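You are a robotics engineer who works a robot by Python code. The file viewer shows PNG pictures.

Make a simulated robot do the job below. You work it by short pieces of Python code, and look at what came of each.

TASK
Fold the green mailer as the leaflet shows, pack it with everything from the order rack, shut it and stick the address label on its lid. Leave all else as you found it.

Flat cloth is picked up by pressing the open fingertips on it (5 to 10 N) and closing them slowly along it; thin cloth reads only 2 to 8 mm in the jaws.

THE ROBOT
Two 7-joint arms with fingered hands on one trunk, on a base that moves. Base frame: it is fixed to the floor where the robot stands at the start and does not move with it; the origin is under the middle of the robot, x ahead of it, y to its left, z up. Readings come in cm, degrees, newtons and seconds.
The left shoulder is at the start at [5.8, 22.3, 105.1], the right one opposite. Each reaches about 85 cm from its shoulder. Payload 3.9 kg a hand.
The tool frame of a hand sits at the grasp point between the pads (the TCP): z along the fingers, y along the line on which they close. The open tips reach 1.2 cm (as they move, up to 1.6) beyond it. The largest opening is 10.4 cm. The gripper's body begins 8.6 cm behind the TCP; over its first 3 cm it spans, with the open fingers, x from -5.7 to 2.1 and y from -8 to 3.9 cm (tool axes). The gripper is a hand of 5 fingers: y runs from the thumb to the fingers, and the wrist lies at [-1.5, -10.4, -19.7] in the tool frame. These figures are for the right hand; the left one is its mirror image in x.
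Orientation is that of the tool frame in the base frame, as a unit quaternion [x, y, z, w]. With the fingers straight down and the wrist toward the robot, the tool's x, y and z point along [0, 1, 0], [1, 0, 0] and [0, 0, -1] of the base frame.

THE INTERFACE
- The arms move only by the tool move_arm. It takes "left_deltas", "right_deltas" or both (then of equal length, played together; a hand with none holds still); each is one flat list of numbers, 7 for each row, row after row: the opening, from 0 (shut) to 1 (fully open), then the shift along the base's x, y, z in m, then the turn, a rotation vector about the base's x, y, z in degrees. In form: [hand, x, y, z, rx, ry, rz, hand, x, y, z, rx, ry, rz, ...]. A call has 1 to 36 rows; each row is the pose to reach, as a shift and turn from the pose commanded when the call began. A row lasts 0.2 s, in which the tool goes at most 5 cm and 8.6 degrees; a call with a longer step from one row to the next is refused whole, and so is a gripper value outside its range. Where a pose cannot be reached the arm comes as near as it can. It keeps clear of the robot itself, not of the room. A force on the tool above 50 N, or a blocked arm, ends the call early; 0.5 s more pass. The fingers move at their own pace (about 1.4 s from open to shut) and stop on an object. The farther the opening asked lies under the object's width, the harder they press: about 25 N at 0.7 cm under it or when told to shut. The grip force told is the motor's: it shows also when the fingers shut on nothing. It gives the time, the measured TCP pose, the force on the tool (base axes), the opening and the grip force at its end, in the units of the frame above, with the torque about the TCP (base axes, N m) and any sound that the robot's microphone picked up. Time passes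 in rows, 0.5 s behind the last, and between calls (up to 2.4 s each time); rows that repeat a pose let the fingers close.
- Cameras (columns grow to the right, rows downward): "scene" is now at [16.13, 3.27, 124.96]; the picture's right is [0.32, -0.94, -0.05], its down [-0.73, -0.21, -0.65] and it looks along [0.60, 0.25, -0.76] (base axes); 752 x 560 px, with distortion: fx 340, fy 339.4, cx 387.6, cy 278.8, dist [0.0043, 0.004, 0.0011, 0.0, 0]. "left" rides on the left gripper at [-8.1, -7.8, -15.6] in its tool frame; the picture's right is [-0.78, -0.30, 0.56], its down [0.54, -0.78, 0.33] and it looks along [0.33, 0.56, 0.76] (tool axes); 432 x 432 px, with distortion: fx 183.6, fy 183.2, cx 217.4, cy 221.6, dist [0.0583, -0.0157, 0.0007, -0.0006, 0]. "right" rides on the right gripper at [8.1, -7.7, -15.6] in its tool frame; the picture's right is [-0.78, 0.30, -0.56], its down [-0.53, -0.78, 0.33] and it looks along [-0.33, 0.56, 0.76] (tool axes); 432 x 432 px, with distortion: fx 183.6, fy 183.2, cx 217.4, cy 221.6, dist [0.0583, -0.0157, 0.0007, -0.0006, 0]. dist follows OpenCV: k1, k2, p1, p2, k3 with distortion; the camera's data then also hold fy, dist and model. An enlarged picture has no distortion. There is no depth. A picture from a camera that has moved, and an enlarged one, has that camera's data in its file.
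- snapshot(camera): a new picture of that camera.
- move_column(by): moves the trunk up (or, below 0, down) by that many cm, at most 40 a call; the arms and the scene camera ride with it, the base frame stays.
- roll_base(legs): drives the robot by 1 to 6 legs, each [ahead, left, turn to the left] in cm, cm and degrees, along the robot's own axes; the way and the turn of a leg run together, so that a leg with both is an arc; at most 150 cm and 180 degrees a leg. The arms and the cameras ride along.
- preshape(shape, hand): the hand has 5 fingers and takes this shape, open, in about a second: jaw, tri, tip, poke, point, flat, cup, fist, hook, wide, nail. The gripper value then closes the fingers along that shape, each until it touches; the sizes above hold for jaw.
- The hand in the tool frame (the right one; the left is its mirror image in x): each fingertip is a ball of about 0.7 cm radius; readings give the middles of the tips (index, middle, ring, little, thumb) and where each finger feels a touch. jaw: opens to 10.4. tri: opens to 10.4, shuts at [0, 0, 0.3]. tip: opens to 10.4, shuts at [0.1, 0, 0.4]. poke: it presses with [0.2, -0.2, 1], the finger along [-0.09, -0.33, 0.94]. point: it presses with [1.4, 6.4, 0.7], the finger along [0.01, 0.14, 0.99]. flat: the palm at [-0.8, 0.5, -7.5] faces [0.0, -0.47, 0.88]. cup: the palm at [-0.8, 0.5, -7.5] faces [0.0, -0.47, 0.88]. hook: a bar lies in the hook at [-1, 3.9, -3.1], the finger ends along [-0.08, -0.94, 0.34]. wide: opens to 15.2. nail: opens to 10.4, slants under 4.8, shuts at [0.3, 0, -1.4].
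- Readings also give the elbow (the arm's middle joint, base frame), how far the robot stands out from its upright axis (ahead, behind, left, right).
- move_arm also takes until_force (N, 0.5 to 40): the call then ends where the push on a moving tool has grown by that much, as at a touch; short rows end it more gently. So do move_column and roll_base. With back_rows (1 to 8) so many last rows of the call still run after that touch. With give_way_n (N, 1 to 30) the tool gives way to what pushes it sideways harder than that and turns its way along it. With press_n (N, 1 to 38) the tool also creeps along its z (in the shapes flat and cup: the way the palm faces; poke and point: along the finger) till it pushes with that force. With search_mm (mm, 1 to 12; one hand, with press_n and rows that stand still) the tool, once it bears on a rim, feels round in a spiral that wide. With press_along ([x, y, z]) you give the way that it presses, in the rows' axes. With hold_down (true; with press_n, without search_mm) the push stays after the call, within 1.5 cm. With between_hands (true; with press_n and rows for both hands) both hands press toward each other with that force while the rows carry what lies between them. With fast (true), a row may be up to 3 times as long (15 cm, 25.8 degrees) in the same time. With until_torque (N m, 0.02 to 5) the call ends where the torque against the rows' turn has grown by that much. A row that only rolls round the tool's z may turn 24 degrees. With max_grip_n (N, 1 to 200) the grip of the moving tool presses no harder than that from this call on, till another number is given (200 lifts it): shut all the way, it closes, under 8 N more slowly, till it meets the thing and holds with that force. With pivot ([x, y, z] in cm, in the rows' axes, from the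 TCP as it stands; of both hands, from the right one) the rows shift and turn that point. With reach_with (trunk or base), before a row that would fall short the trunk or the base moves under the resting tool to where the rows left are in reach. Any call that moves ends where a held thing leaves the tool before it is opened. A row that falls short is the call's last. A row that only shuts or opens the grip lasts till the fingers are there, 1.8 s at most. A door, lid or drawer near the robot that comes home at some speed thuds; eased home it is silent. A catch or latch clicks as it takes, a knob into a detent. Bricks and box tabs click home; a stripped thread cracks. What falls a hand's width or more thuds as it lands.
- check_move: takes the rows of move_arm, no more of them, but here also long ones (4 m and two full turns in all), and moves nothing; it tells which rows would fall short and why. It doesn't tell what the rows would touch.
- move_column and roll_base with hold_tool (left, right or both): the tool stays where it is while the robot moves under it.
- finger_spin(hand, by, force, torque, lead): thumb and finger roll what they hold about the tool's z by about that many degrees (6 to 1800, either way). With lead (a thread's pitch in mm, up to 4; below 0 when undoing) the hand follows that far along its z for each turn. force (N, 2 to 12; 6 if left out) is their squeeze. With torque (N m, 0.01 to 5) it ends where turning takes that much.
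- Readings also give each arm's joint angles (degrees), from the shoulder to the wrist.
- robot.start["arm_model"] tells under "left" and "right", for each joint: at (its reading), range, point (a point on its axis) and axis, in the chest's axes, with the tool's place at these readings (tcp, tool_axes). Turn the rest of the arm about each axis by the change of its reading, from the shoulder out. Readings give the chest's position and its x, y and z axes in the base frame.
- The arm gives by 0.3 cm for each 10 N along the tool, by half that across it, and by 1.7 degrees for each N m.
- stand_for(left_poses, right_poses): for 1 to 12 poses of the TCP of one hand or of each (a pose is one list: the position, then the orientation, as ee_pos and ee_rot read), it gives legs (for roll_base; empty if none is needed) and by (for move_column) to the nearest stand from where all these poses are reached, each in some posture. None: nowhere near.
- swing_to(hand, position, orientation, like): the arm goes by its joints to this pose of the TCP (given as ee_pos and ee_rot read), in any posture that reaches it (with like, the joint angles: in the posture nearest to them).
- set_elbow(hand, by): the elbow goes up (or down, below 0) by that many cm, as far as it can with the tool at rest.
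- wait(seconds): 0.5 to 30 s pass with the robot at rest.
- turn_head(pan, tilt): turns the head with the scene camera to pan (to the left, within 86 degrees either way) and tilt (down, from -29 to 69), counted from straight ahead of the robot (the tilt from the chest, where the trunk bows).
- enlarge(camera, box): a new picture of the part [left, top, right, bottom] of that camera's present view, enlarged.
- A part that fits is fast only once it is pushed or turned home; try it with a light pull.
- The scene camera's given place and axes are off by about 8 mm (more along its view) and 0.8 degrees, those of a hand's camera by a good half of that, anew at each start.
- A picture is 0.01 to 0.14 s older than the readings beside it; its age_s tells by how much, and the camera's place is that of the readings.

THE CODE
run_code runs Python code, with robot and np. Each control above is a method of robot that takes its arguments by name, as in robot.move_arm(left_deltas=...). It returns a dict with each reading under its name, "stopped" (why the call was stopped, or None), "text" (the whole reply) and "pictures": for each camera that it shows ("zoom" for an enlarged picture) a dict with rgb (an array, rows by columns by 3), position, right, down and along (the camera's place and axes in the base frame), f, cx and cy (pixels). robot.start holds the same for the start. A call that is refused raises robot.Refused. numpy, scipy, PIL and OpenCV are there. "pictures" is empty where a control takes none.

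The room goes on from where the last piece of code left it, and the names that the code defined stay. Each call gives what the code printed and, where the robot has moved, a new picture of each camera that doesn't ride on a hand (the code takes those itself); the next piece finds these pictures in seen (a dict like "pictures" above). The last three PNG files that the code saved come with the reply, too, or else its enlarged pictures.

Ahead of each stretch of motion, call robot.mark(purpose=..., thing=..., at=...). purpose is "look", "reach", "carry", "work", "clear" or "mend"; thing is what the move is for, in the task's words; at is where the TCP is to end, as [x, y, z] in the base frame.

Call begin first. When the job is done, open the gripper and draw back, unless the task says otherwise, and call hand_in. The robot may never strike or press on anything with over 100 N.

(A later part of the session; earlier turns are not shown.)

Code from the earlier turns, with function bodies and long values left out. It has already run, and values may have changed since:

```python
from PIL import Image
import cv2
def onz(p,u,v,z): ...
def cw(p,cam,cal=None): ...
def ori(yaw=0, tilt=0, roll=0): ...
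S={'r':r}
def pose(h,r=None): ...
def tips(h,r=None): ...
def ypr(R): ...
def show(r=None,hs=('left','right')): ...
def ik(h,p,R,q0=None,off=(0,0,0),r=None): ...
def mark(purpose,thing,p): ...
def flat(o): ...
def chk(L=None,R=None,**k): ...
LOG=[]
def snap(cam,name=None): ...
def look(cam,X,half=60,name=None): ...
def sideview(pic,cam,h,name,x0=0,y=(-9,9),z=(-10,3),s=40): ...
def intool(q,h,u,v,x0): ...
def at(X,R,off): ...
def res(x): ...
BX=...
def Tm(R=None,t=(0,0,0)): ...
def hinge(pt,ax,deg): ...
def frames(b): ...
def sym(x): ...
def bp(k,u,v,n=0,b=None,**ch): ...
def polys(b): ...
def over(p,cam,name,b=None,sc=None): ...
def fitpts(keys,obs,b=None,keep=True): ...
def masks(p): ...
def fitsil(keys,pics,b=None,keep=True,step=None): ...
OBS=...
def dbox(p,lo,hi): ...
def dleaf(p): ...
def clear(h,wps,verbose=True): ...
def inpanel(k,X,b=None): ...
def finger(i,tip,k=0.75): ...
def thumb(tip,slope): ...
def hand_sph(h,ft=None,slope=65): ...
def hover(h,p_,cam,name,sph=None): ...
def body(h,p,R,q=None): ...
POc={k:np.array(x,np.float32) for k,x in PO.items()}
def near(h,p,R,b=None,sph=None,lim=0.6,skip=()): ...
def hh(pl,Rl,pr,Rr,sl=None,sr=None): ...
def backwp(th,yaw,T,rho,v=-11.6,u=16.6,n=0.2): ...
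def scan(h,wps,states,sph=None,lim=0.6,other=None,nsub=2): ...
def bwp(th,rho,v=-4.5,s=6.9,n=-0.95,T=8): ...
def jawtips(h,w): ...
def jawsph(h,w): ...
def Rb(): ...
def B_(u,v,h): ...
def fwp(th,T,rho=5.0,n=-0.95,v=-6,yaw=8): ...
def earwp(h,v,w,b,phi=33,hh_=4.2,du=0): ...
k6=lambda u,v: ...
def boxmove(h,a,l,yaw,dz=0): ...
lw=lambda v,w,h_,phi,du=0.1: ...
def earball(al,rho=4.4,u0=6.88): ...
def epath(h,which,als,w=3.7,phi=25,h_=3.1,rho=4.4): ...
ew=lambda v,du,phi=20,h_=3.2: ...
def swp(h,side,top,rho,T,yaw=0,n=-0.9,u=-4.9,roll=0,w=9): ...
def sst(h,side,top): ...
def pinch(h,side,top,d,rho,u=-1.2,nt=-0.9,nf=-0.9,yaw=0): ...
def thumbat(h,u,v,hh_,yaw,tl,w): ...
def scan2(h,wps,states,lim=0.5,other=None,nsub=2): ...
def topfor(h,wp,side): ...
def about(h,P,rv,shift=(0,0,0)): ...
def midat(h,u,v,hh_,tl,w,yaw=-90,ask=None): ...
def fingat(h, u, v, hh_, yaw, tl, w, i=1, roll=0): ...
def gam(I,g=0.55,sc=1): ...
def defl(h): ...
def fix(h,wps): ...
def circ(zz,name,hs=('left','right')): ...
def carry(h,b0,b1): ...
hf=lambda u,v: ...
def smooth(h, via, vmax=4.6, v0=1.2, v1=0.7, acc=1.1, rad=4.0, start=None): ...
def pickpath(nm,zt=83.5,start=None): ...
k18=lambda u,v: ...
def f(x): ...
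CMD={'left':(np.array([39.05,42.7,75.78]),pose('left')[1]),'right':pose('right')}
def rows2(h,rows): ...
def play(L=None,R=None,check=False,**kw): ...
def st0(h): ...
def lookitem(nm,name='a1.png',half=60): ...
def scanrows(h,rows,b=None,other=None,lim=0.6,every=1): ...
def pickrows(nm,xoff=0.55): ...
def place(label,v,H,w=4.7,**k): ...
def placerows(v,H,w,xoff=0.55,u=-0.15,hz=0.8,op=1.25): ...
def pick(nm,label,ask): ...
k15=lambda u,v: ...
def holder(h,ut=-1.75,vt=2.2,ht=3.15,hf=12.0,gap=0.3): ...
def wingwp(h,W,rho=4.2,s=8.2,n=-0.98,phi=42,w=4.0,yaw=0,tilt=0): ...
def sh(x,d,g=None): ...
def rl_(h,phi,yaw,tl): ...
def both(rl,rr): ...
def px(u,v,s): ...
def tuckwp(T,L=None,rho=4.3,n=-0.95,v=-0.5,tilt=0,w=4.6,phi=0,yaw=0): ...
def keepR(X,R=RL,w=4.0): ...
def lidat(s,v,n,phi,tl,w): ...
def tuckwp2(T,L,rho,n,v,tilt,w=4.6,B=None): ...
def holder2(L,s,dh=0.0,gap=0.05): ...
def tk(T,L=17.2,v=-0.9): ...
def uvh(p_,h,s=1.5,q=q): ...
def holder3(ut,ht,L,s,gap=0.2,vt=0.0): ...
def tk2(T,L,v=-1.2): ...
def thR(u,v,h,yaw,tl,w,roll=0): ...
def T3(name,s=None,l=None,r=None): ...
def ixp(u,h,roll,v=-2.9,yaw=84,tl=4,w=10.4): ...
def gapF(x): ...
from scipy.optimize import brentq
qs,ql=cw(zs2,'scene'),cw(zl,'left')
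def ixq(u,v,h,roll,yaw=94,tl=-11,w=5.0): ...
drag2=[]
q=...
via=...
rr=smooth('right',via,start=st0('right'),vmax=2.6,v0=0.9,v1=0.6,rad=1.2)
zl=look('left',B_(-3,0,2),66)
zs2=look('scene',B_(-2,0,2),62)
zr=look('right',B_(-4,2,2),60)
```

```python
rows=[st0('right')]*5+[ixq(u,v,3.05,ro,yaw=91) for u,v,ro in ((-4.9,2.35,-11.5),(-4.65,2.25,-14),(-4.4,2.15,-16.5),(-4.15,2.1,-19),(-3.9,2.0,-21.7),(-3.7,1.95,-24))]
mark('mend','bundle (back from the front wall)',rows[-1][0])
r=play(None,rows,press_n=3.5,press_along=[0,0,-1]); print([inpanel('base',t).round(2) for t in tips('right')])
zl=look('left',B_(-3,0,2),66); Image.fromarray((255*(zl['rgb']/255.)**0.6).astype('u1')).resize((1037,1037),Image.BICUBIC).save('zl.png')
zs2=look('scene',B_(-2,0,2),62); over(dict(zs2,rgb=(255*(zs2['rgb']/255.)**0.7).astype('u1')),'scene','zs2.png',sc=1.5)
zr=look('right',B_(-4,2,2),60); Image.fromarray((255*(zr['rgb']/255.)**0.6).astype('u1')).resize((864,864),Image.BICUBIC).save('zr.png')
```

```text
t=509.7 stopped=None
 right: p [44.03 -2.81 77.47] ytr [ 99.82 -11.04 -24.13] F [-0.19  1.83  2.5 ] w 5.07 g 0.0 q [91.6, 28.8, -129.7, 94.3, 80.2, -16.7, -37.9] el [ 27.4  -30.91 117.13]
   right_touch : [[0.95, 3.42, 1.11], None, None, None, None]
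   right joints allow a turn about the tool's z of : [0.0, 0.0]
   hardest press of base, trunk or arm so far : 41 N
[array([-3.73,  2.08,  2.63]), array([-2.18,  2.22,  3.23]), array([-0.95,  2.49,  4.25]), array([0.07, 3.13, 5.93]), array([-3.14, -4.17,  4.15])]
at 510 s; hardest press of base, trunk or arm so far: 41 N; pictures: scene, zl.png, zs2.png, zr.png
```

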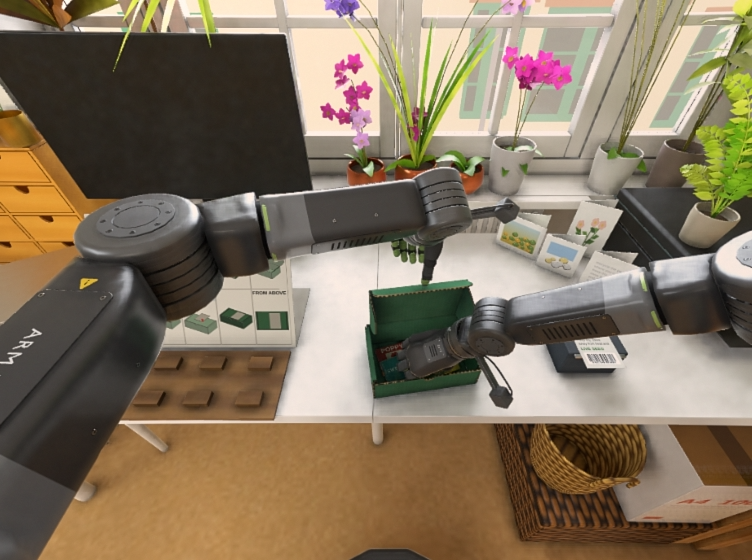

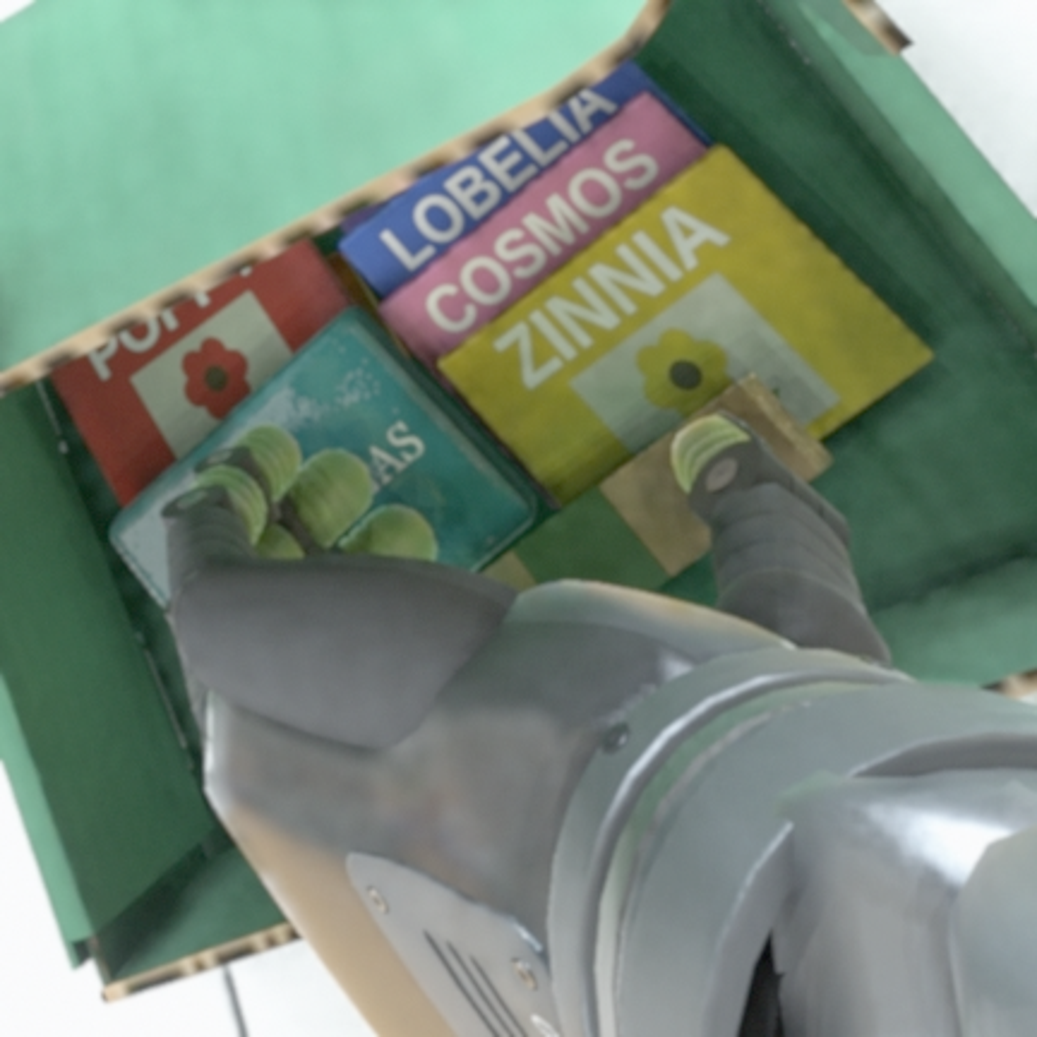

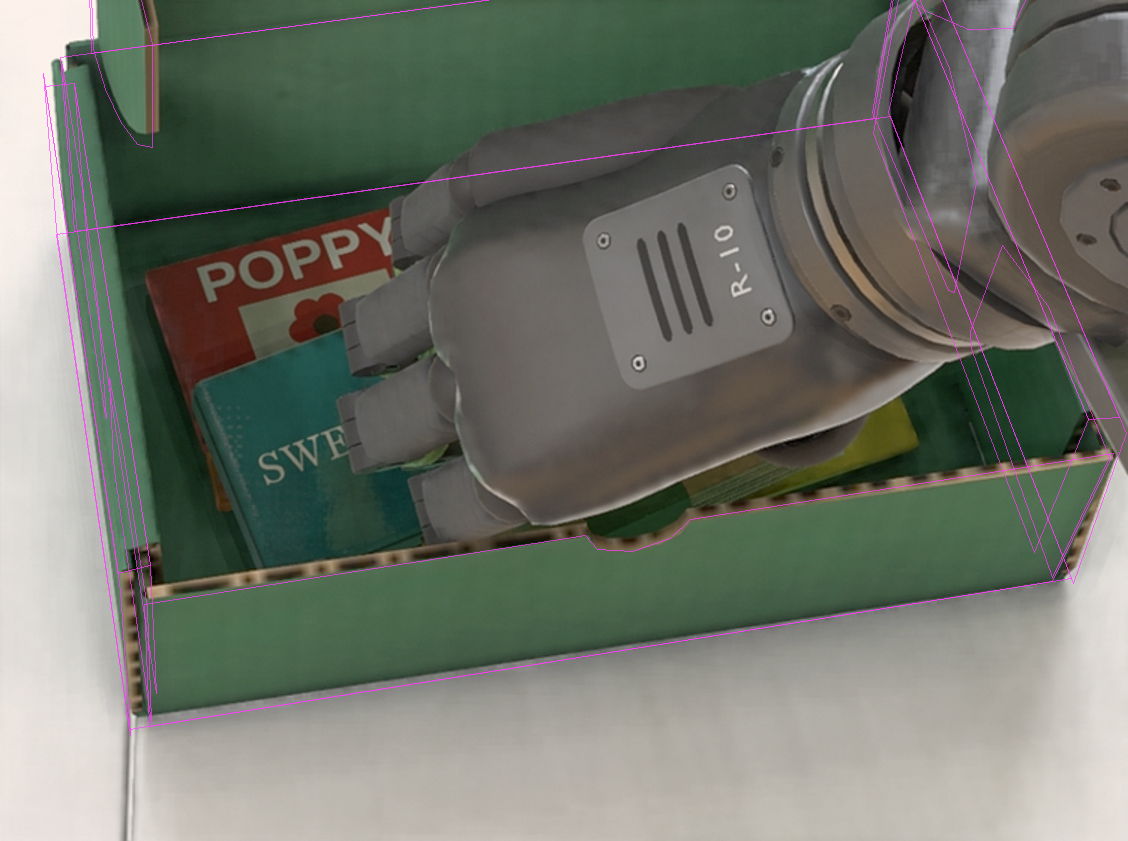

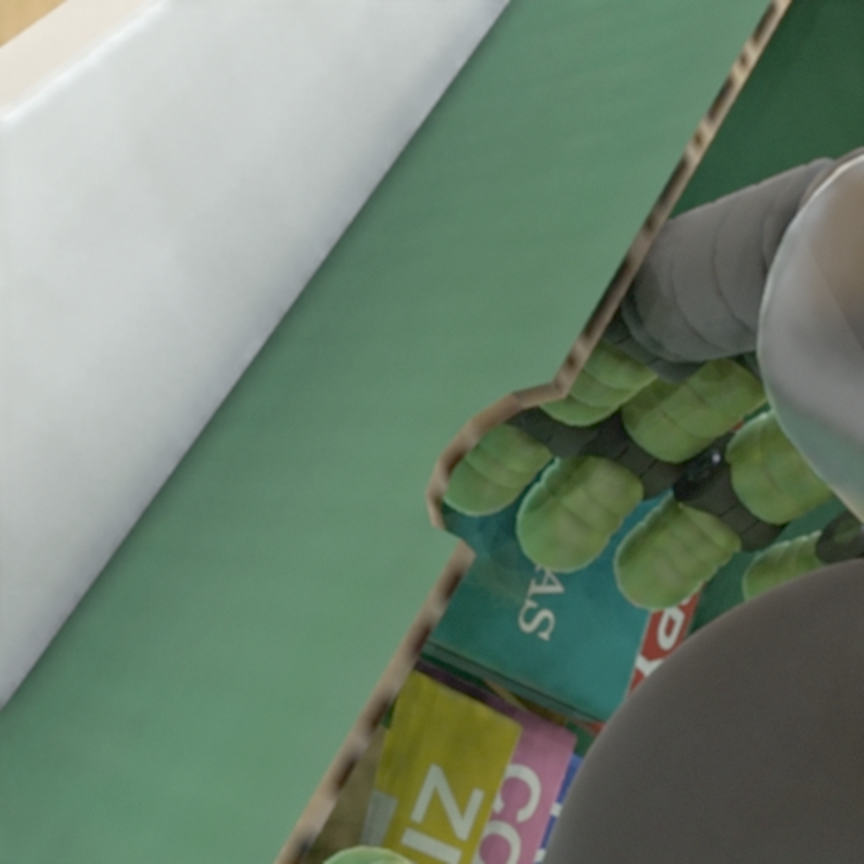

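```python
BX['a']+=0.33; BX['l']+=0.0
CMD['right']=(pose('right')[0]-np.array([0,0.03,0.08]),pose('right')[1])
via=[ixq(-4.2,1.9,5.5,-21,yaw=90),ixq(-4.3,-0.5,9.0,-16,yaw=88,tl=-7),ixq(-4.3,-6.0,10.0,-12,yaw=86,tl=0,w=5.5)]
rr=smooth('right',via,start=st0('right'),vmax=3.2,v0=0.9,v1=1.0,rad=1.6); scanrows('right',rr,BX,pose('left'),0.9,1)
play(None,rr,check=True)
mark('clear','bundle',via[-1][0])
r=play(None,rr)
zl=look('left',B_(-3,0,2),66); Image.fromarray((255*(zl['rgb']/255.)**0.6).astype('u1')).resize((1037,1037),Image.BICUBIC).save('zl.png')
zs2=look('scene',B_(-2,0,2),62); over(dict(zs2,rgb=(255*(zs2['rgb']/255.)**0.7).astype('u1')),'scene','zs2.png',sc=1.5)
```

```text
7 rows; worst (9.3, 'palm', 'table', 0) (3.2, 'cam', 'wrist') q [  87.   47. -109.   89.  122.  -40.  -78.]
    0: index/F:0.5in
7 rows: every row is in reach
right 
t=511.5 stopped=None
 right: p [ 44.87 -11.51  84.35] ytr [ 95.55   0.   -11.93] F [-0.75 -0.4  -0.5 ] w 5.47 g 0.0 q [86.7, 47.6, -108.8, 89.3, 121.9, -40.6, -78.4] el [ 21.14 -39.7  115.8 ]
   right joints allow a turn about the tool's z of : [20.0, -100.0]
   hardest press of base, trunk or arm so far : 41 N
at 512 s; hardest press of base, trunk or arm so far: 41 N; pictures: scene, zl.png, zs2.png
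```

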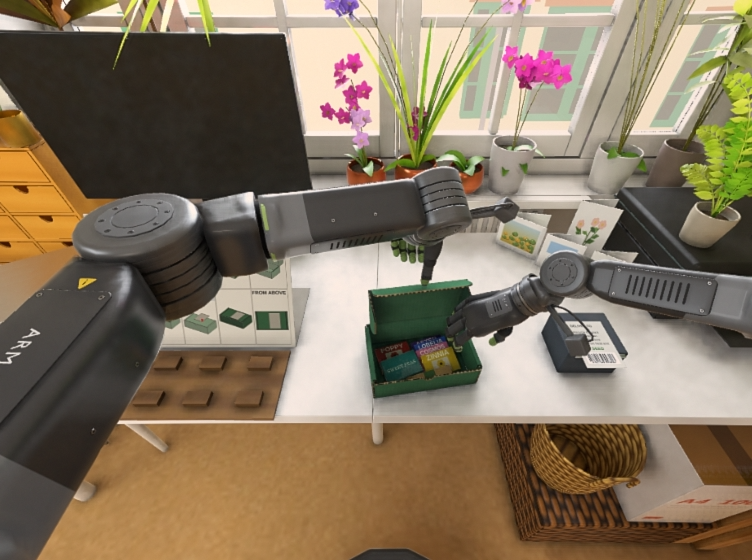

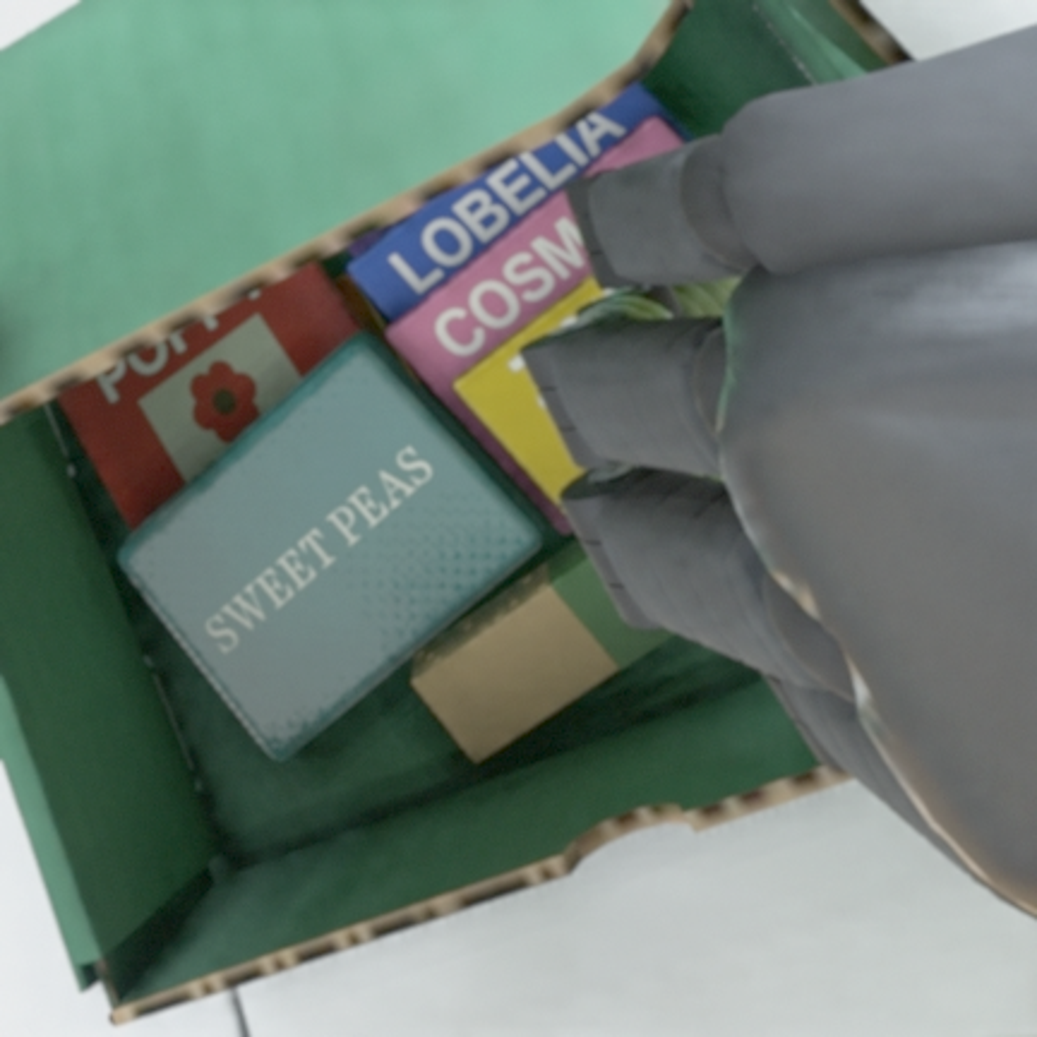

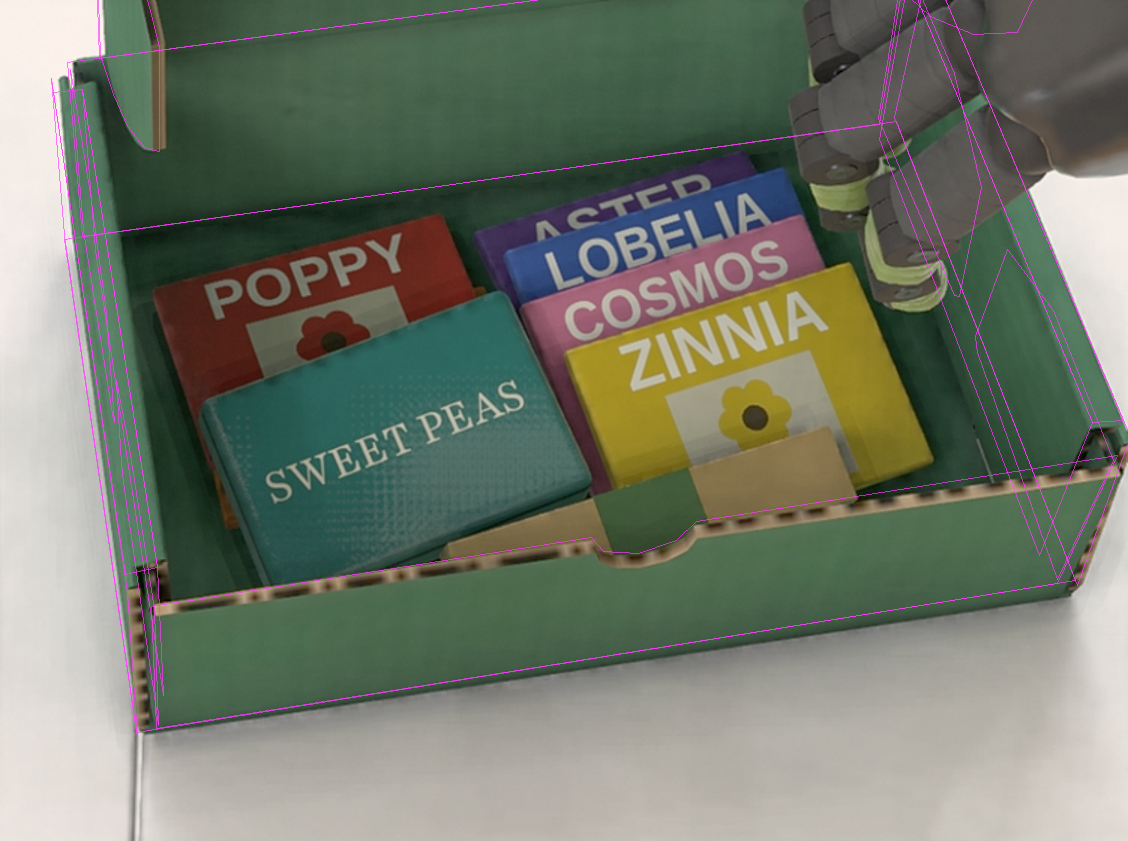

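```python
qs,ql=cw(zs2,'scene'),cw(zl,'left')
zs=look('scene',B_(2,0,10),110,None)
obs=[(zs2,'scene',k,uv,px(*p_,1.5)) for k,uv,p_ in [('OL',(-6.85,11),(143,732)),('OR',(-6.85,-11),(1068,594)),('F',(-13.15,10.55),(157,606)),('F',(-13.15,-10.55),(1118,466)),('WL',(18.8,15.28),(163,149)),('F',(-13.15,-1.15),(697,522)),('F',(-13.15,1.15),(594,539))]]
obs+=[(zl,'left',k,uv,px(*p_,2.4)) for k,uv,p_ in [('F',(-13.15,10.55),(113,1010)),('F',(-13.15,-1.15),(690,812)),('F',(-13.15,1.15),(563,857))]]
fitpts(['a','l','yaw','F'],obs)
T3('bundle rl',(447,548),(413,678)); T3('band rl',(594,497),(552,580)); 
for h in (1.5,2.0): print(h,[uvh(p_,h,2.4,ql)[:2].tolist() for p_ in ((478,763),(619,670),(413,678),(283,760))])
print('junction',uvh((220,868),0,2.4,ql),uvh((490,783),0,2.4,ql),uvh((755,688),0,2.4,ql))
print('zinnia fr',uvh((933,460),0.6,1.5,qs),'poppy rl',uvh((154,288),1.15,1.5,qs),'tin rl',uvh((201,408),2.6,1.5,qs))
zl2=look('left',B_(-6,3.5,1.5),18); Image.fromarray((255*(zl2['rgb']/255.)**0.5).astype('u1')).resize((864,864),Image.BICUBIC).save('zl2.png')
over(zs,'scene','zs.png',sc=1.5)
```

```text
{'a': 47.43, 'l': -1.39, 'yaw': 8.47, 'F': 84.61} res [-5.  1.  7. -1. -5. -0.  1. -1. -1. -0. -1.  3. -2.  2.  3. -2.  2. -2.  2. -2.]
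bundle rl [-4.54  3.6   2.12] [[-2.3, -1.4], [1.9, 0.6]]
band rl [-3.87  0.01  2.19] [[-1.5, -0.8], [1.3, 0.4]]
1.5 [[-6.24, 3.42], [-5.64, -0.09], [-4.52, 3.88], [-5.01, 7.4]]
2.0 [[-6.19, 3.27], [-5.6, -0.2], [-4.5, 3.72], [-4.98, 7.19]]
junction [-6.52 10.51 -0.  ] [-6.76  3.85  0.  ] [-6.79 -1.99  0.  ]
zinnia fr [-3.31 -8.54  0.6 ] poppy rl [4.03 9.14 1.15] tin rl [-0.43  8.57  2.6 ]
at 512 s; hardest press of base, trunk or arm so far: 41 N; pictures: zl2.png, zs.png
```

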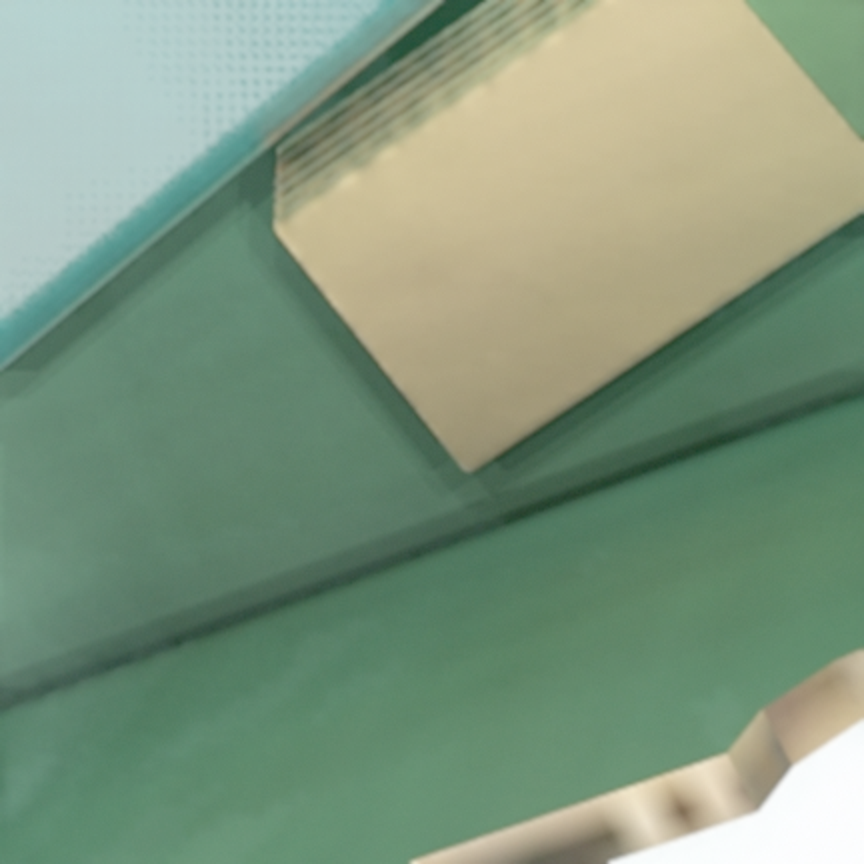

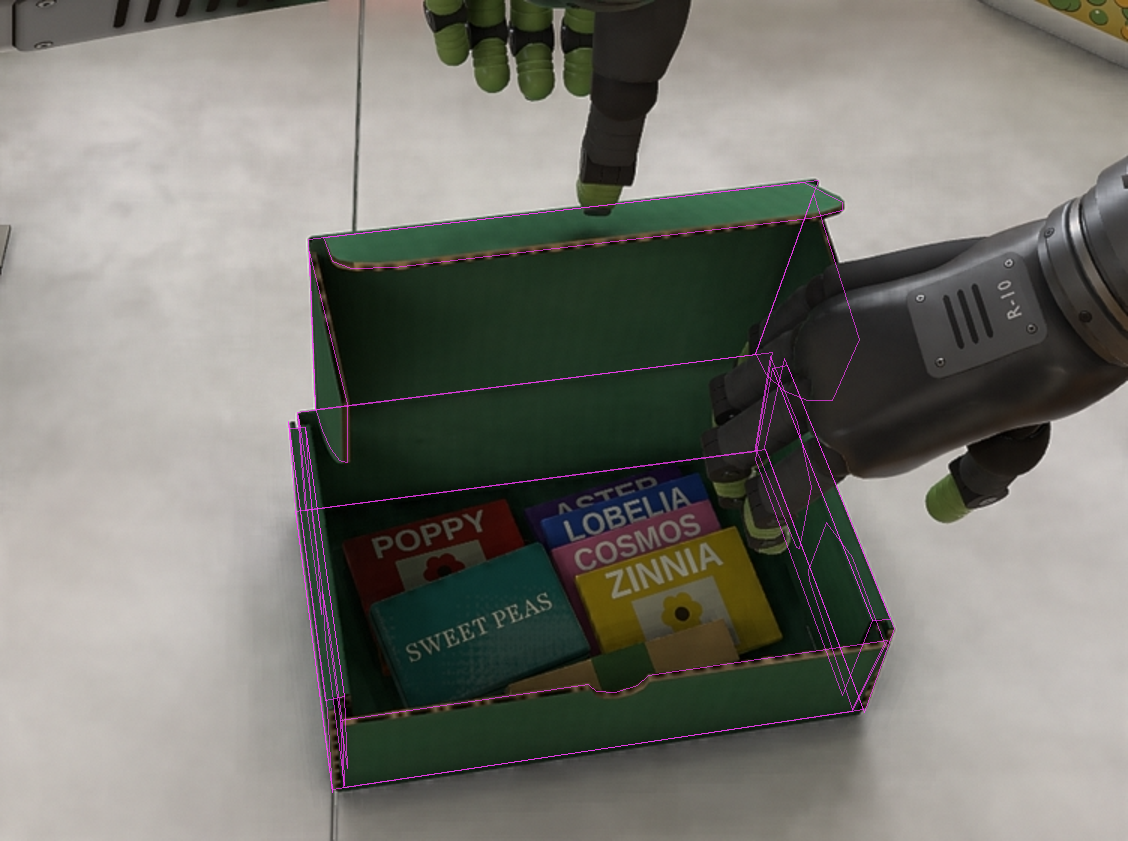

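```python
BX['F']=85.0
def backstop(yw,tl,ro,w,vc,hI,gap=0.1,b=None):
    b=b or BX; R=Rb()*ori(yw,tl,ro); sp=jawsph('right',w); off=jawtips('right',w)[0]
    def g(u):
        p=at(B_(u,vc,hI),R,off); best=9
        for k in ('B','lid'):
            M=np.linalg.inv(frames(b)[k])
            for n,c,r_ in sp:
                y=(M@np.r_[p+R.apply(c),1])[:3]; dp=max(0,-cv2.pointPolygonTest(POc[k],(float(y[0]),float(y[1])),True)); best=min(best,np.hypot(dp,max(0,abs(y[2]+.1)-.1))-r_)
        return best-gap
    u=brentq(g,7.9,14); return (at(B_(u,vc,hI),R,off),R,w/15.2)
q0=np.array(S['r']['right_joint angles'])
for yw,tl,ro,w,vc,hI in ((86,20,4,6,2.5,5.6),(88,22,4,6,2.5,5.6),(88,22,0,6,2.5,5.6),(90,25,0,6,2.5,5.6),(87,25,6,6,2.0,5.7),(88,18,5,5,1.5,5.6)):
    p,R,g=backstop(yw,tl,ro,w,vc,hI); s_=''
    for dx in (7,10):
        q,e,el=ik('right',p,R,q0,off=np.array([dx,0,0.])); s_+=f' {q.round()} e{e:.1f} r{np.linalg.norm(el[5]-el[1]):.1f}'
    print(yw,tl,ro,w,p.round(1),s_,[inpanel('base',p+R.apply(t)).round(1).tolist() for t in jawtips('right',w)[[0,4]]])
    for L,T in ((14.5,47),(40,80),(68,102)): print('     ',L,near('right',p,R,dict(BX,lid=L,T=T),jawsph('right',w),1.3))
ps=robot.snapshot(camera='scene')['pictures']['scene']; q=cw(ps,'scene'); print('chest corner',onz(q,520,541,0).round(0),onz(q,497,424,30).round(0),'base front',onz(q,390,548,25).round(0), S['r']['robot x, y, heading'])
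```

```text
86 20 4 6 [56.2 -1.3 78.4]  [ 68.  20. -91.  40. 145. -67. -99.] e0.0 r60.6 [ 67.  27. -93.  54. 144. -59. -96.] e0.0 r57.9 [[8.3, 2.5, 5.6], [8.4, -4.6, 3.2]]
      14.5 thumb/B:0.1out thumb/lid:0.1out index/B:0.2out index/lid:0.2out indextip/B:0.3out thumbtip/B:0.6out indextip/lid:0.6out palm/lid:0.6out cuff/lid:1.2out
      40 thumb/B:0.1out index/B:0.2out index/lid:0.2out thumb/lid:0.2out indextip/B:0.3out thumbtip/B:0.6out indextip/lid:0.7out
      68 thumb/B:0.1out index/B:0.2out thumb/lid:0.2out indextip/B:0.3out index/lid:0.3out thumbtip/B:0.6out indextip/lid:0.7in
88 22 4 6 [56.2 -1.2 78.3]  [  67.   17.  -90.   33.  146.  -72. -103.] e0.0 r61.5 [ 66.  25. -92.  50. 145. -64. -99.] e0.0 r58.8 [[8.2, 2.5, 5.6], [8.6, -4.5, 2.9]]
      14.5 index/B:0.1out index/lid:0.1out indextip/B:0.2out thumb/B:0.3out thumb/lid:0.3out indextip/lid:0.5out thumbtip/B:0.7out palm/lid:0.7out
      40 index/B:0.1out indextip/B:0.2out index/lid:0.2out thumb/B:0.3out thumb/lid:0.4out indextip/lid:0.6out thumbtip/B:0.7out
      68 index/B:0.1out indextip/B:0.2out index/lid:0.2out thumb/B:0.3out thumb/lid:0.4out indextip/lid:0.6in thumbtip/B:0.7out
88 22 0 6 [56.3 -1.2 78.3]  [  66.   21.  -90.   42.  145.  -65. -103.] e0.0 r60.3 [  66.   28.  -91.   56.  144.  -58. -100.] e0.0 r57.6 [[8.3, 2.5, 5.6], [8.7, -4.5, 3.0]]
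      14.5 index/lid:0.1out thumb/lid:0.1out palm/lid:0.1out index/B:0.2out thumb/B:0.2out indextip/B:0.3out indextip/lid:0.6out cuff/lid:0.7out thumbtip/B:0.8out cuff/WR:0.9in
      40 index/B:0.2out thumb/B:0.2out index/lid:0.2out thumb/lid:0.2out indextip/B:0.3out indextip/lid:0.7out thumbtip/B:0.8out
      68 index/B:0.2out thumb/B:0.2out index/lid:0.2out thumb/lid:0.2out indextip/B:0.3out indextip/lid:0.7in thumbtip/B:0.8out
90 25 0 6 [56.4 -1.1 78.1]  [  65.   18.  -88.   34.  147.  -71. -108.] e0.0 r61.5 [  64.   26.  -89.   50.  147.  -63. -105.] e0.0 r58.8 [[8.3, 2.5, 5.6], [8.9, -4.3, 2.6]]
      14.5 index/B:0.1out index/lid:0.1out indextip/B:0.3out thumb/B:0.3out thumb/lid:0.3out palm/lid:0.3out indextip/lid:0.6out cuff/lid:1.0out thumbtip/B:1.1out cuff/WR:1.2out
      40 index/B:0.1out index/lid:0.1out indextip/B:0.3out thumb/B:0.3out thumb/lid:0.3out indextip/lid:0.6out thumbtip/B:1.1out
      68 index/B:0.1out index/lid:0.2out indextip/B:0.3out thumb/B:0.3out thumb/lid:0.4out indextip/lid:0.7in thumbtip/B:1.1out
87 25 6 6 [56.2 -1.7 78.2]  [  66.   13.  -88.   24.  147.  -78. -106.] e0.0 r62.4 [  65.   23.  -90.   45.  148.  -68. -101.] e0.0 r59.8 [[8.2, 2.0, 5.7], [8.5, -4.8, 2.6]]
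      14.5 index/B:0.1out index/lid:0.1out indextip/B:0.2out thumb/B:0.3out thumb/lid:0.3out indextip/lid:0.4out thumbtip/B:0.6out palm/lid:0.8out
      40 index/B:0.1out indextip/B:0.2out index/lid:0.2out thumb/B:0.3out thumb/lid:0.3out indextip/lid:0.5out thumbtip/B:0.6out
      68 index/B:0.1out indextip/B:0.2out index/lid:0.2out thumb/B:0.3out thumb/lid:0.4out thumbtip/B:0.6out indextip/lid:0.6in
88 18 5 5 [56.3 -1.8 78.7]  [ 69.  17. -92.  36. 144. -70. -99.] e0.0 r61.2 [ 69.  25. -94.  52. 143. -63. -95.] e0.0 r58.5 [[8.2, 1.5, 5.6], [8.6, -4.7, 3.7]]
      14.5 index/B:0.1out index/lid:0.1out indextip/B:0.2out thumb/B:0.4out thumb/lid:0.4out indextip/lid:0.5out thumbtip/B:0.7out palm/lid:0.9out
      40 index/B:0.1out indextip/B:0.2out index/lid:0.2out thumb/B:0.4out thumb/lid:0.4out indextip/lid:0.6out thumbtip/B:0.7out
      68 index/B:0.1out indextip/B:0.2out index/lid:0.2out thumb/B:0.4out thumb/lid:0.5out indextip/lid:0.6in thumbtip/B:0.7out
chest corner [ 27. -37.   0.] [ 52. -29.  30.] base front [22.  5. 25.] [2.08, 38.36, 16.4]
at 512 s; hardest press of base, trunk or arm so far: 41 N; pictures: none, as the robot has not moved
```

```python
print('leg',onz(q,378,441,0).round(0))
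BS=backstop(86,20,4,6,2.5,5.6)
mark('reach','back wall of the mailer (to stop it sliding)',BS[0])
pL0,pR0=pose('left')[0],pose('right')[0]
r=robot.roll_base(legs=[[8,0,0]],hold_tool='both'); S['r']=r; LOG.append(r); show()
print(pose('left')[0]-pL0,pose('right')[0]-pR0,r['robot x, y, heading'])
for h in ('left','right'): CMD[h]=pose(h)
zs=look('scene',B_(2,0,10),120,None); over(zs,'scene','zs.png',sc=1.5)
pl=robot.snapshot(camera='left')['pictures']['left']; over(pl,'left','l0.png',sc=2)
```

```text
leg [58.  9.  0.]
t=513.6 stopped=None
 left: p [52.54 -0.81 97.22] ytr [ 6.66 -0.5   0.77] F [-0.14  0.56 -0.5 ] w 4.53 g 0.0 q [91.0, 6.5, -91.7, 94.2, 52.6, -91.6, 94.4] el [ 38.64  29.57 118.06]
 right: p [ 44.88 -11.52  84.23] ytr [ 95.42  -0.07 -11.8 ] F [ 0.22  0.04 -0.2 ] w 5.47 g 0.2 q [90.2, 56.3, -115.6, 108.1, 110.1, -32.9, -66.1] el [ 25.63 -42.88 117.35]
   hardest press of base, trunk or arm so far : 41 N
[-0.09  0.02  0.05] [ 0.01 -0.01 -0.12] [9.91, 40.59, 16.4]
at 514 s; hardest press of base, trunk or arm so far: 41 N; pictures: scene, zs.png, l0.png
```

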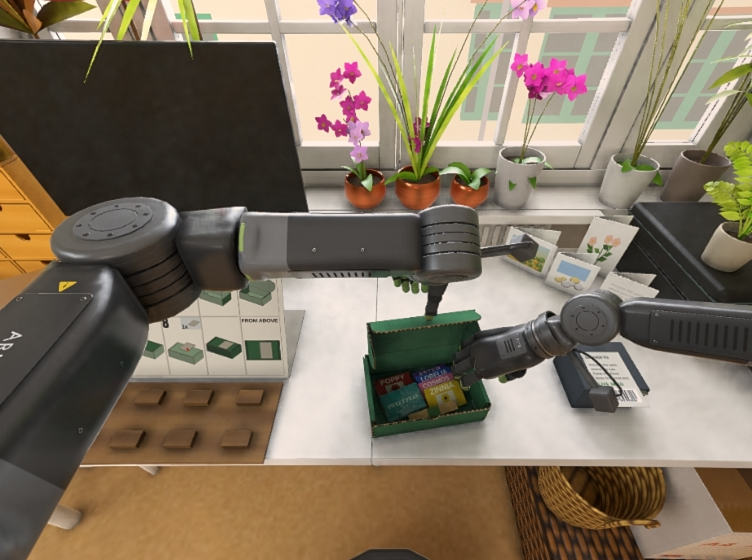

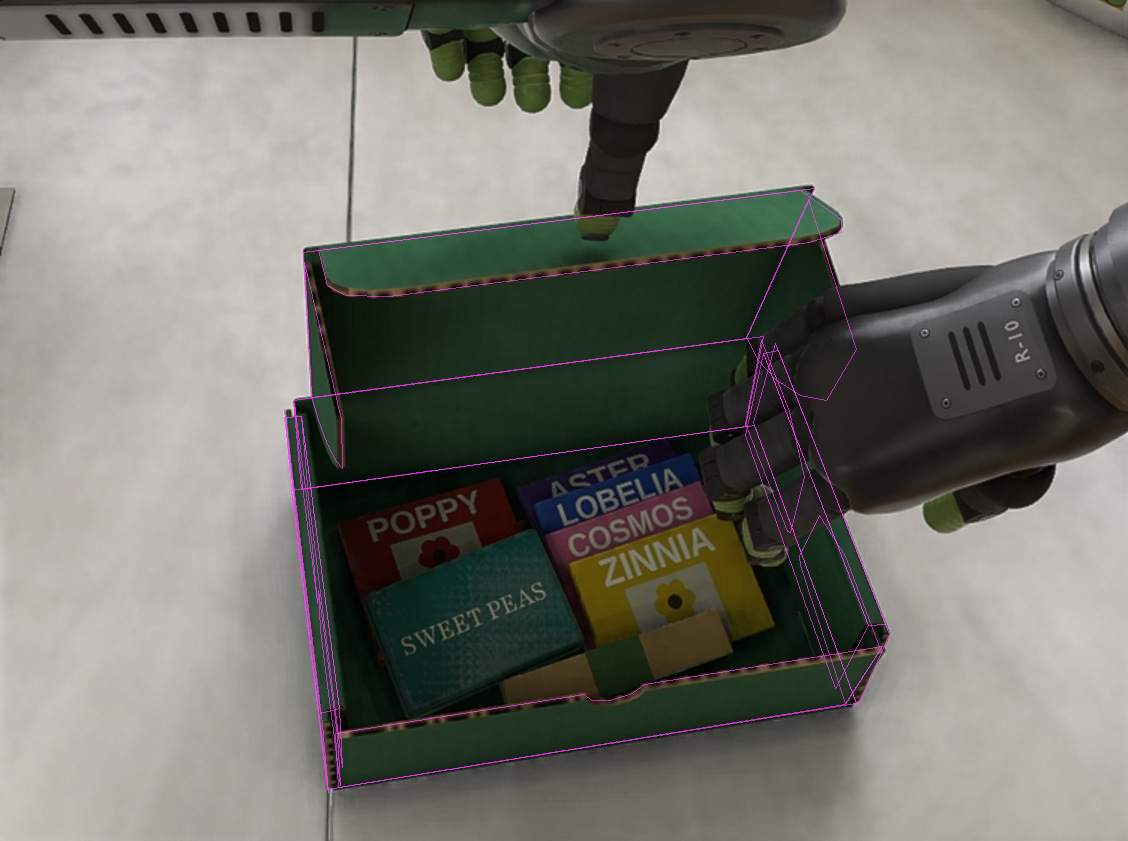

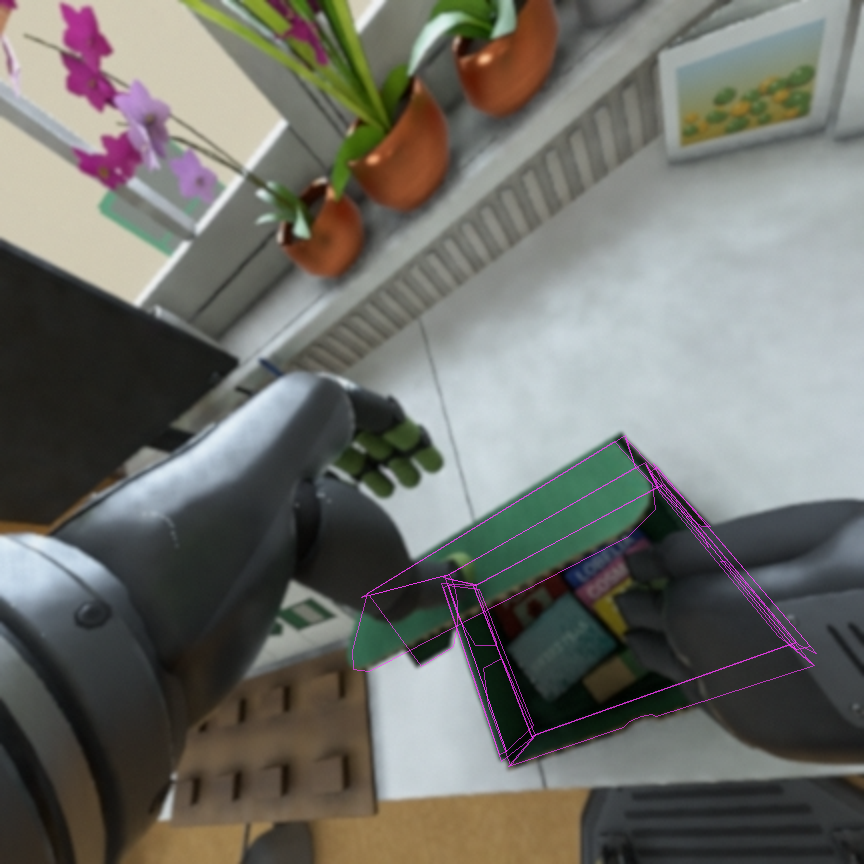

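```python
def ixr(u,v,h,yaw,tl,ro,w=6): return fingat('right',u,v,h,yaw,tl,w,0,ro)
BS=backstop(86,20,4,6,2.5,5.6,gap=0.12)
via=[ixr(-3.2,-14.2,9.8,86,7,-8,5.6),ixr(10.3,-14.6,7.6,86,16,2),ixr(10.0,0.5,5.9,86,20,4),BS]
rr=smooth('right',via,start=st0('right'),vmax=4.2,v0=1.2,v1=0.5,rad=3.5); scanrows('right',rr,BX,pose('left'),1.0,1)
play(None,rr,check=True)
# closing family
def closewp(L,T,rho,tl,w=4.6,v=-0.2,n=-0.92):
    R=Rb()*ori(0,tl); return (at(bp('T',26.25+rho,v,n,T=T,lid=L),R,jawtips('left',w)[4]),R,w/15.2)
q=np.array(S['r']['left_joint angles'])
for L,T,rho,tl in ((15,50,4.9,0),(22,68,4.7,3),(32,80,4.5,8),(44,90,4.3,15),(56,98,4.15,24),(64,102,4.05,30),(69,102,4.05,33),(73,100,4.05,35)):
    p,R,g=closewp(L,T,rho,tl); q,e,_=ik('left',p,R,q); b=dict(BX,lid=L,T=T)
    tip=inpanel('base',bp('T',32.1,0,-0.2,b)); X=inpanel('base',p+R.apply(jawtips('left',4.6)[4])); H=np.array([7.23,6.46]); r_=X[[0,2]]-H
    print(L,T,'tip',tip[[0,2]].round(2),'thumb',X[[0,2]].round(2),q.round(),round(e,1),near('left',p,R,b,jawsph('left',4.6),1.6),hh(p,R,BS[0],BS[1],jawsph('left',4.6),jawsph('right',6)))
print(inpanel('base',bp('F',-13.15,3,0)))
```

```text
13 rows; worst (3.3, 'wrist', 'cards', 7) (7.9, 'indextip', 'palm') q [  69.   21.  -96.   43.  149.  -64. -100.]
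    1: little/WR:-0.2in littletip/WR:-0.1in
    2: ring/WR:0.4out
    11: thumb/B:0.4out thumb/lid:0.4out index/B:0.5out index/lid:0.5out indextip/B:0.6out indextip/lid:0.8out thumbtip/B:0.9out palm/lid:0.9out
    12: thumb/B:0.1out thumb/lid:0.1out index/B:0.2out index/lid:0.2out indextip/B:0.3out thumbtip/B:0.6out indextip/lid:0.6out palm/lid:0.6out
13 rows: every row is in reach
right 
15 50 tip [-0.14 22.35] thumb [ 1.04 22.51] [ 90.   6. -92.  96.  51. -93.  98.] 0.0 thumbtip/T:0.0out thumb/T:0.5out (7.3, 'indextip', 'palm')
22 68 tip [-2.51 19.56] thumb [-1.31 20.19] [ 88.   5. -96. 101.  47. -95. 105.] 0.0 thumbtip/T:0.0out thumb/T:0.7out middletip/lid:1.1out indextip/lid:1.2out indextip/T:1.2out middletip/T:1.2out ringtip/lid:1.5out ringtip/T:1.5out (6.2, 'indextip', 'palm')
32 80 tip [-4.44 16.47] thumb [-3.37 17.56] [  86.    3. -100.  105.   40.  -98.  112.] 0.0 thumbtip/T:0.0out indextip/lid:0.5out middletip/lid:0.5out ringtip/lid:0.6out indextip/T:0.8in middletip/T:0.8in ringtip/T:0.8out thumb/T:0.8out index/lid:1.0out middle/lid:1.1out ring/lid:1.2out index/T:1.2out middle/T:1.3out ring/T:1.3out littletip/lid:1.5out littletip/T:1.5out (5.8, 'indextip', 'palm')
44 90 tip [-5.71 12.96] thumb [-4.98 14.5 ] [  83.   -0. -107.  107.   31. -103.  119.] 0.0 thumbtip/T:0.0out indextip/lid:0.2out middletip/lid:0.2out ringtip/lid:0.4out index/lid:0.8out middle/lid:0.8out thumb/T:0.8out littletip/lid:0.9out ring/lid:1.0out littletip/T:1.1in ringtip/T:1.2in little/lid:1.3out indextip/T:1.4in middletip/T:1.4in index/T:1.5in ring/T:1.5in little/T:1.5out (6.0, 'index2', 'palm')
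56 98 tip [-6.13  9.64] thumb [-5.88 11.48] [  80.   -5. -115.  106.   22. -108.  125.] 0.0 thumbtip/T:0.0out middletip/lid:0.1out indextip/lid:0.2out ringtip/lid:0.4out index/lid:0.7out middle/lid:0.8out thumb/T:0.8out ring/lid:0.9out littletip/lid:0.9out little/lid:1.3out littletip/T:1.3in little/T:1.6in (6.5, 'index2', 'palm')
64 102 tip [-6.06  7.6 ] thumb [-6.17  9.53] [  77.   -8. -120.  103.   16. -112.  129.] 0.0 thumbtip/T:0.0out indextip/lid:0.1out middletip/lid:0.1out ringtip/lid:0.4out index/lid:0.7out thumb/T:0.7out middle/lid:0.8out ring/lid:0.9out littletip/lid:1.0out little/lid:1.4out (7.0, 'index2', 'palm')
69 102 tip [-6.11  6.44] thumb [-6.39  8.35] [  76.  -10. -124.  101.   15. -113.  132.] 0.0 indextip/lid:0.0out middletip/lid:-0.0out thumbtip/T:0.0out ringtip/lid:0.3out index/lid:0.6out middle/lid:0.6out thumb/T:0.7out ring/lid:0.8out littletip/lid:0.9out little/lid:1.3out (7.3, 'index2', 'palm')
73 100 tip [-6.28  5.55] thumb [-6.62  7.46] [  78.  -14. -129.   99.   19. -113.  138.] 0.0 indextip/lid:-0.1out middletip/lid:-0.1out thumbtip/T:0.0out ringtip/lid:0.1out index/lid:0.5out middle/lid:0.5out ring/lid:0.7out thumb/T:0.7out thumbtip/F:0.9in littletip/lid:0.9out thumb/F:1.0in little/lid:1.3out (7.7, 'middle2', 'palm')
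[-7.28  3.    6.41]
at 514 s; hardest press of base, trunk or arm so far: 41 N; pictures: scene
```

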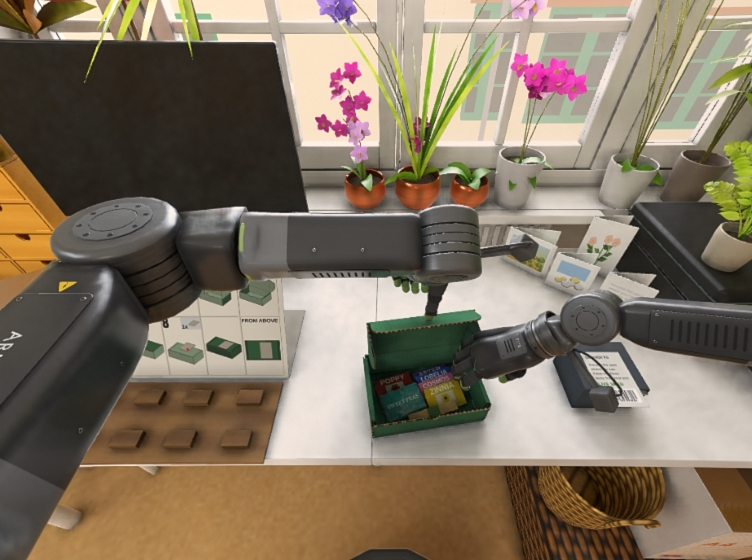

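```python
via=[ixr(-4.8,-15.0,10.0,86,5,-10,5.6),ixr(10.2,-15.0,7.8,84,12,0),ixr(9.9,0.5,5.9,86,20,4),BS]
rr=smooth('right',via,start=st0('right'),vmax=4.2,v0=1.2,v1=0.5,rad=3.2); scanrows('right',rr,BX,pose('left'),1.1,1); print(OBS['cards'])
print(len(rr))
```

```text
13 rows; worst (4.5, 'wrist', 'cards', 8) (7.9, 'indextip', 'palm') q [  69.   21.  -96.   43.  149.  -64. -100.]
    1: little/WR:-0.1in littletip/WR:0.0in
    11: thumb/B:0.4out thumb/lid:0.4out index/B:0.5out index/lid:0.5out indextip/B:0.6out indextip/lid:0.8out thumbtip/B:0.9out palm/lid:0.9out
    12: thumb/B:0.1out thumb/lid:0.1out index/B:0.2out index/lid:0.2out indextip/B:0.3out thumbtip/B:0.6out indextip/lid:0.6out palm/lid:0.6out
((68, -62, 73.5), (95, -28, 88))
13
at 514 s; hardest press of base, trunk or arm so far: 41 N; pictures: none, as the robot has not moved
```

```python
via=[ixr(-6.3,-10.5,10.3,86,3,-13,5.6),ixr(-4.6,-15.8,10.0,86,6,-9,5.6),ixr(10.2,-15.2,7.8,84,12,0),ixr(9.9,0.5,5.9,86,20,4),BS]
rr=smooth('right',via,start=st0('right'),vmax=4.2,v0=1.2,v1=0.5,rad=3.0); scanrows('right',rr,BX,pose('left'),1.1,1)
dn=[(a[0]*(1-t)+b[0]*t,a[1],a[2]) for a,b in zip([st0('right')]+rr[:6],rr[:7]) for t in (0.33,0.66)]
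bad=[near('right',p,R,BX,jawsph('right',g*15.2),0.6) for p,R,g in dn]; print([b for b in bad if b])
if not any(bad):
    mark('reach','back wall of the mailer (to stop it sliding)',BS[0])
    r=play(None,rr); print([inpanel('base',t).round(2) for t in tips('right')])
    zs=look('scene',B_(2,0,10),120,None); over(zs,'scene','zs.png',sc=1.5)
    pr=robot.snapshot(camera='right')['pictures']['right']; over(pr,'right','r0.png',sc=2)
```

```text
14 rows; worst (4.5, 'wrist', 'cards', 9) (7.9, 'indextip', 'palm') q [  69.   21.  -97.   43.  150.  -64. -100.]
    12: thumb/B:0.4out thumb/lid:0.4out index/B:0.5out index/lid:0.5out indextip/B:0.6out indextip/lid:0.8out thumbtip/B:0.9out palm/lid:0.9out
    13: thumb/B:0.1out thumb/lid:0.1out index/B:0.2out index/lid:0.2out indextip/B:0.3out thumbtip/B:0.6out indextip/lid:0.6out palm/lid:0.6out
[]
t=516.7 stopped=None
 right: p [56.24 -1.17 78.49] ytr [94.36 19.94  3.97] F [1.01 0.22 0.4 ] w 5.95 g 0.1 q [63.9, 21.4, -82.0, 43.7, 135.1, -66.8, -95.3] el [ 33.27 -26.78 104.44]
   right_touch : [None, None, None, None, [2.17, -3.29, -7.23]]
   right joints allow a turn about the tool's z of : [70.0, -20.0]
   hardest press of base, trunk or arm so far : 41 N
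[array([8.34, 2.57, 5.74]), array([10.07,  2.5 ,  5.66]), array([11.74,  2.32,  5.84]), array([13.38,  1.95,  6.92]), array([ 8.51, -4.47,  3.26])]
at 517 s; hardest press of base, trunk or arm so far: 41 N; pictures: scene, zs.png, r0.png
```

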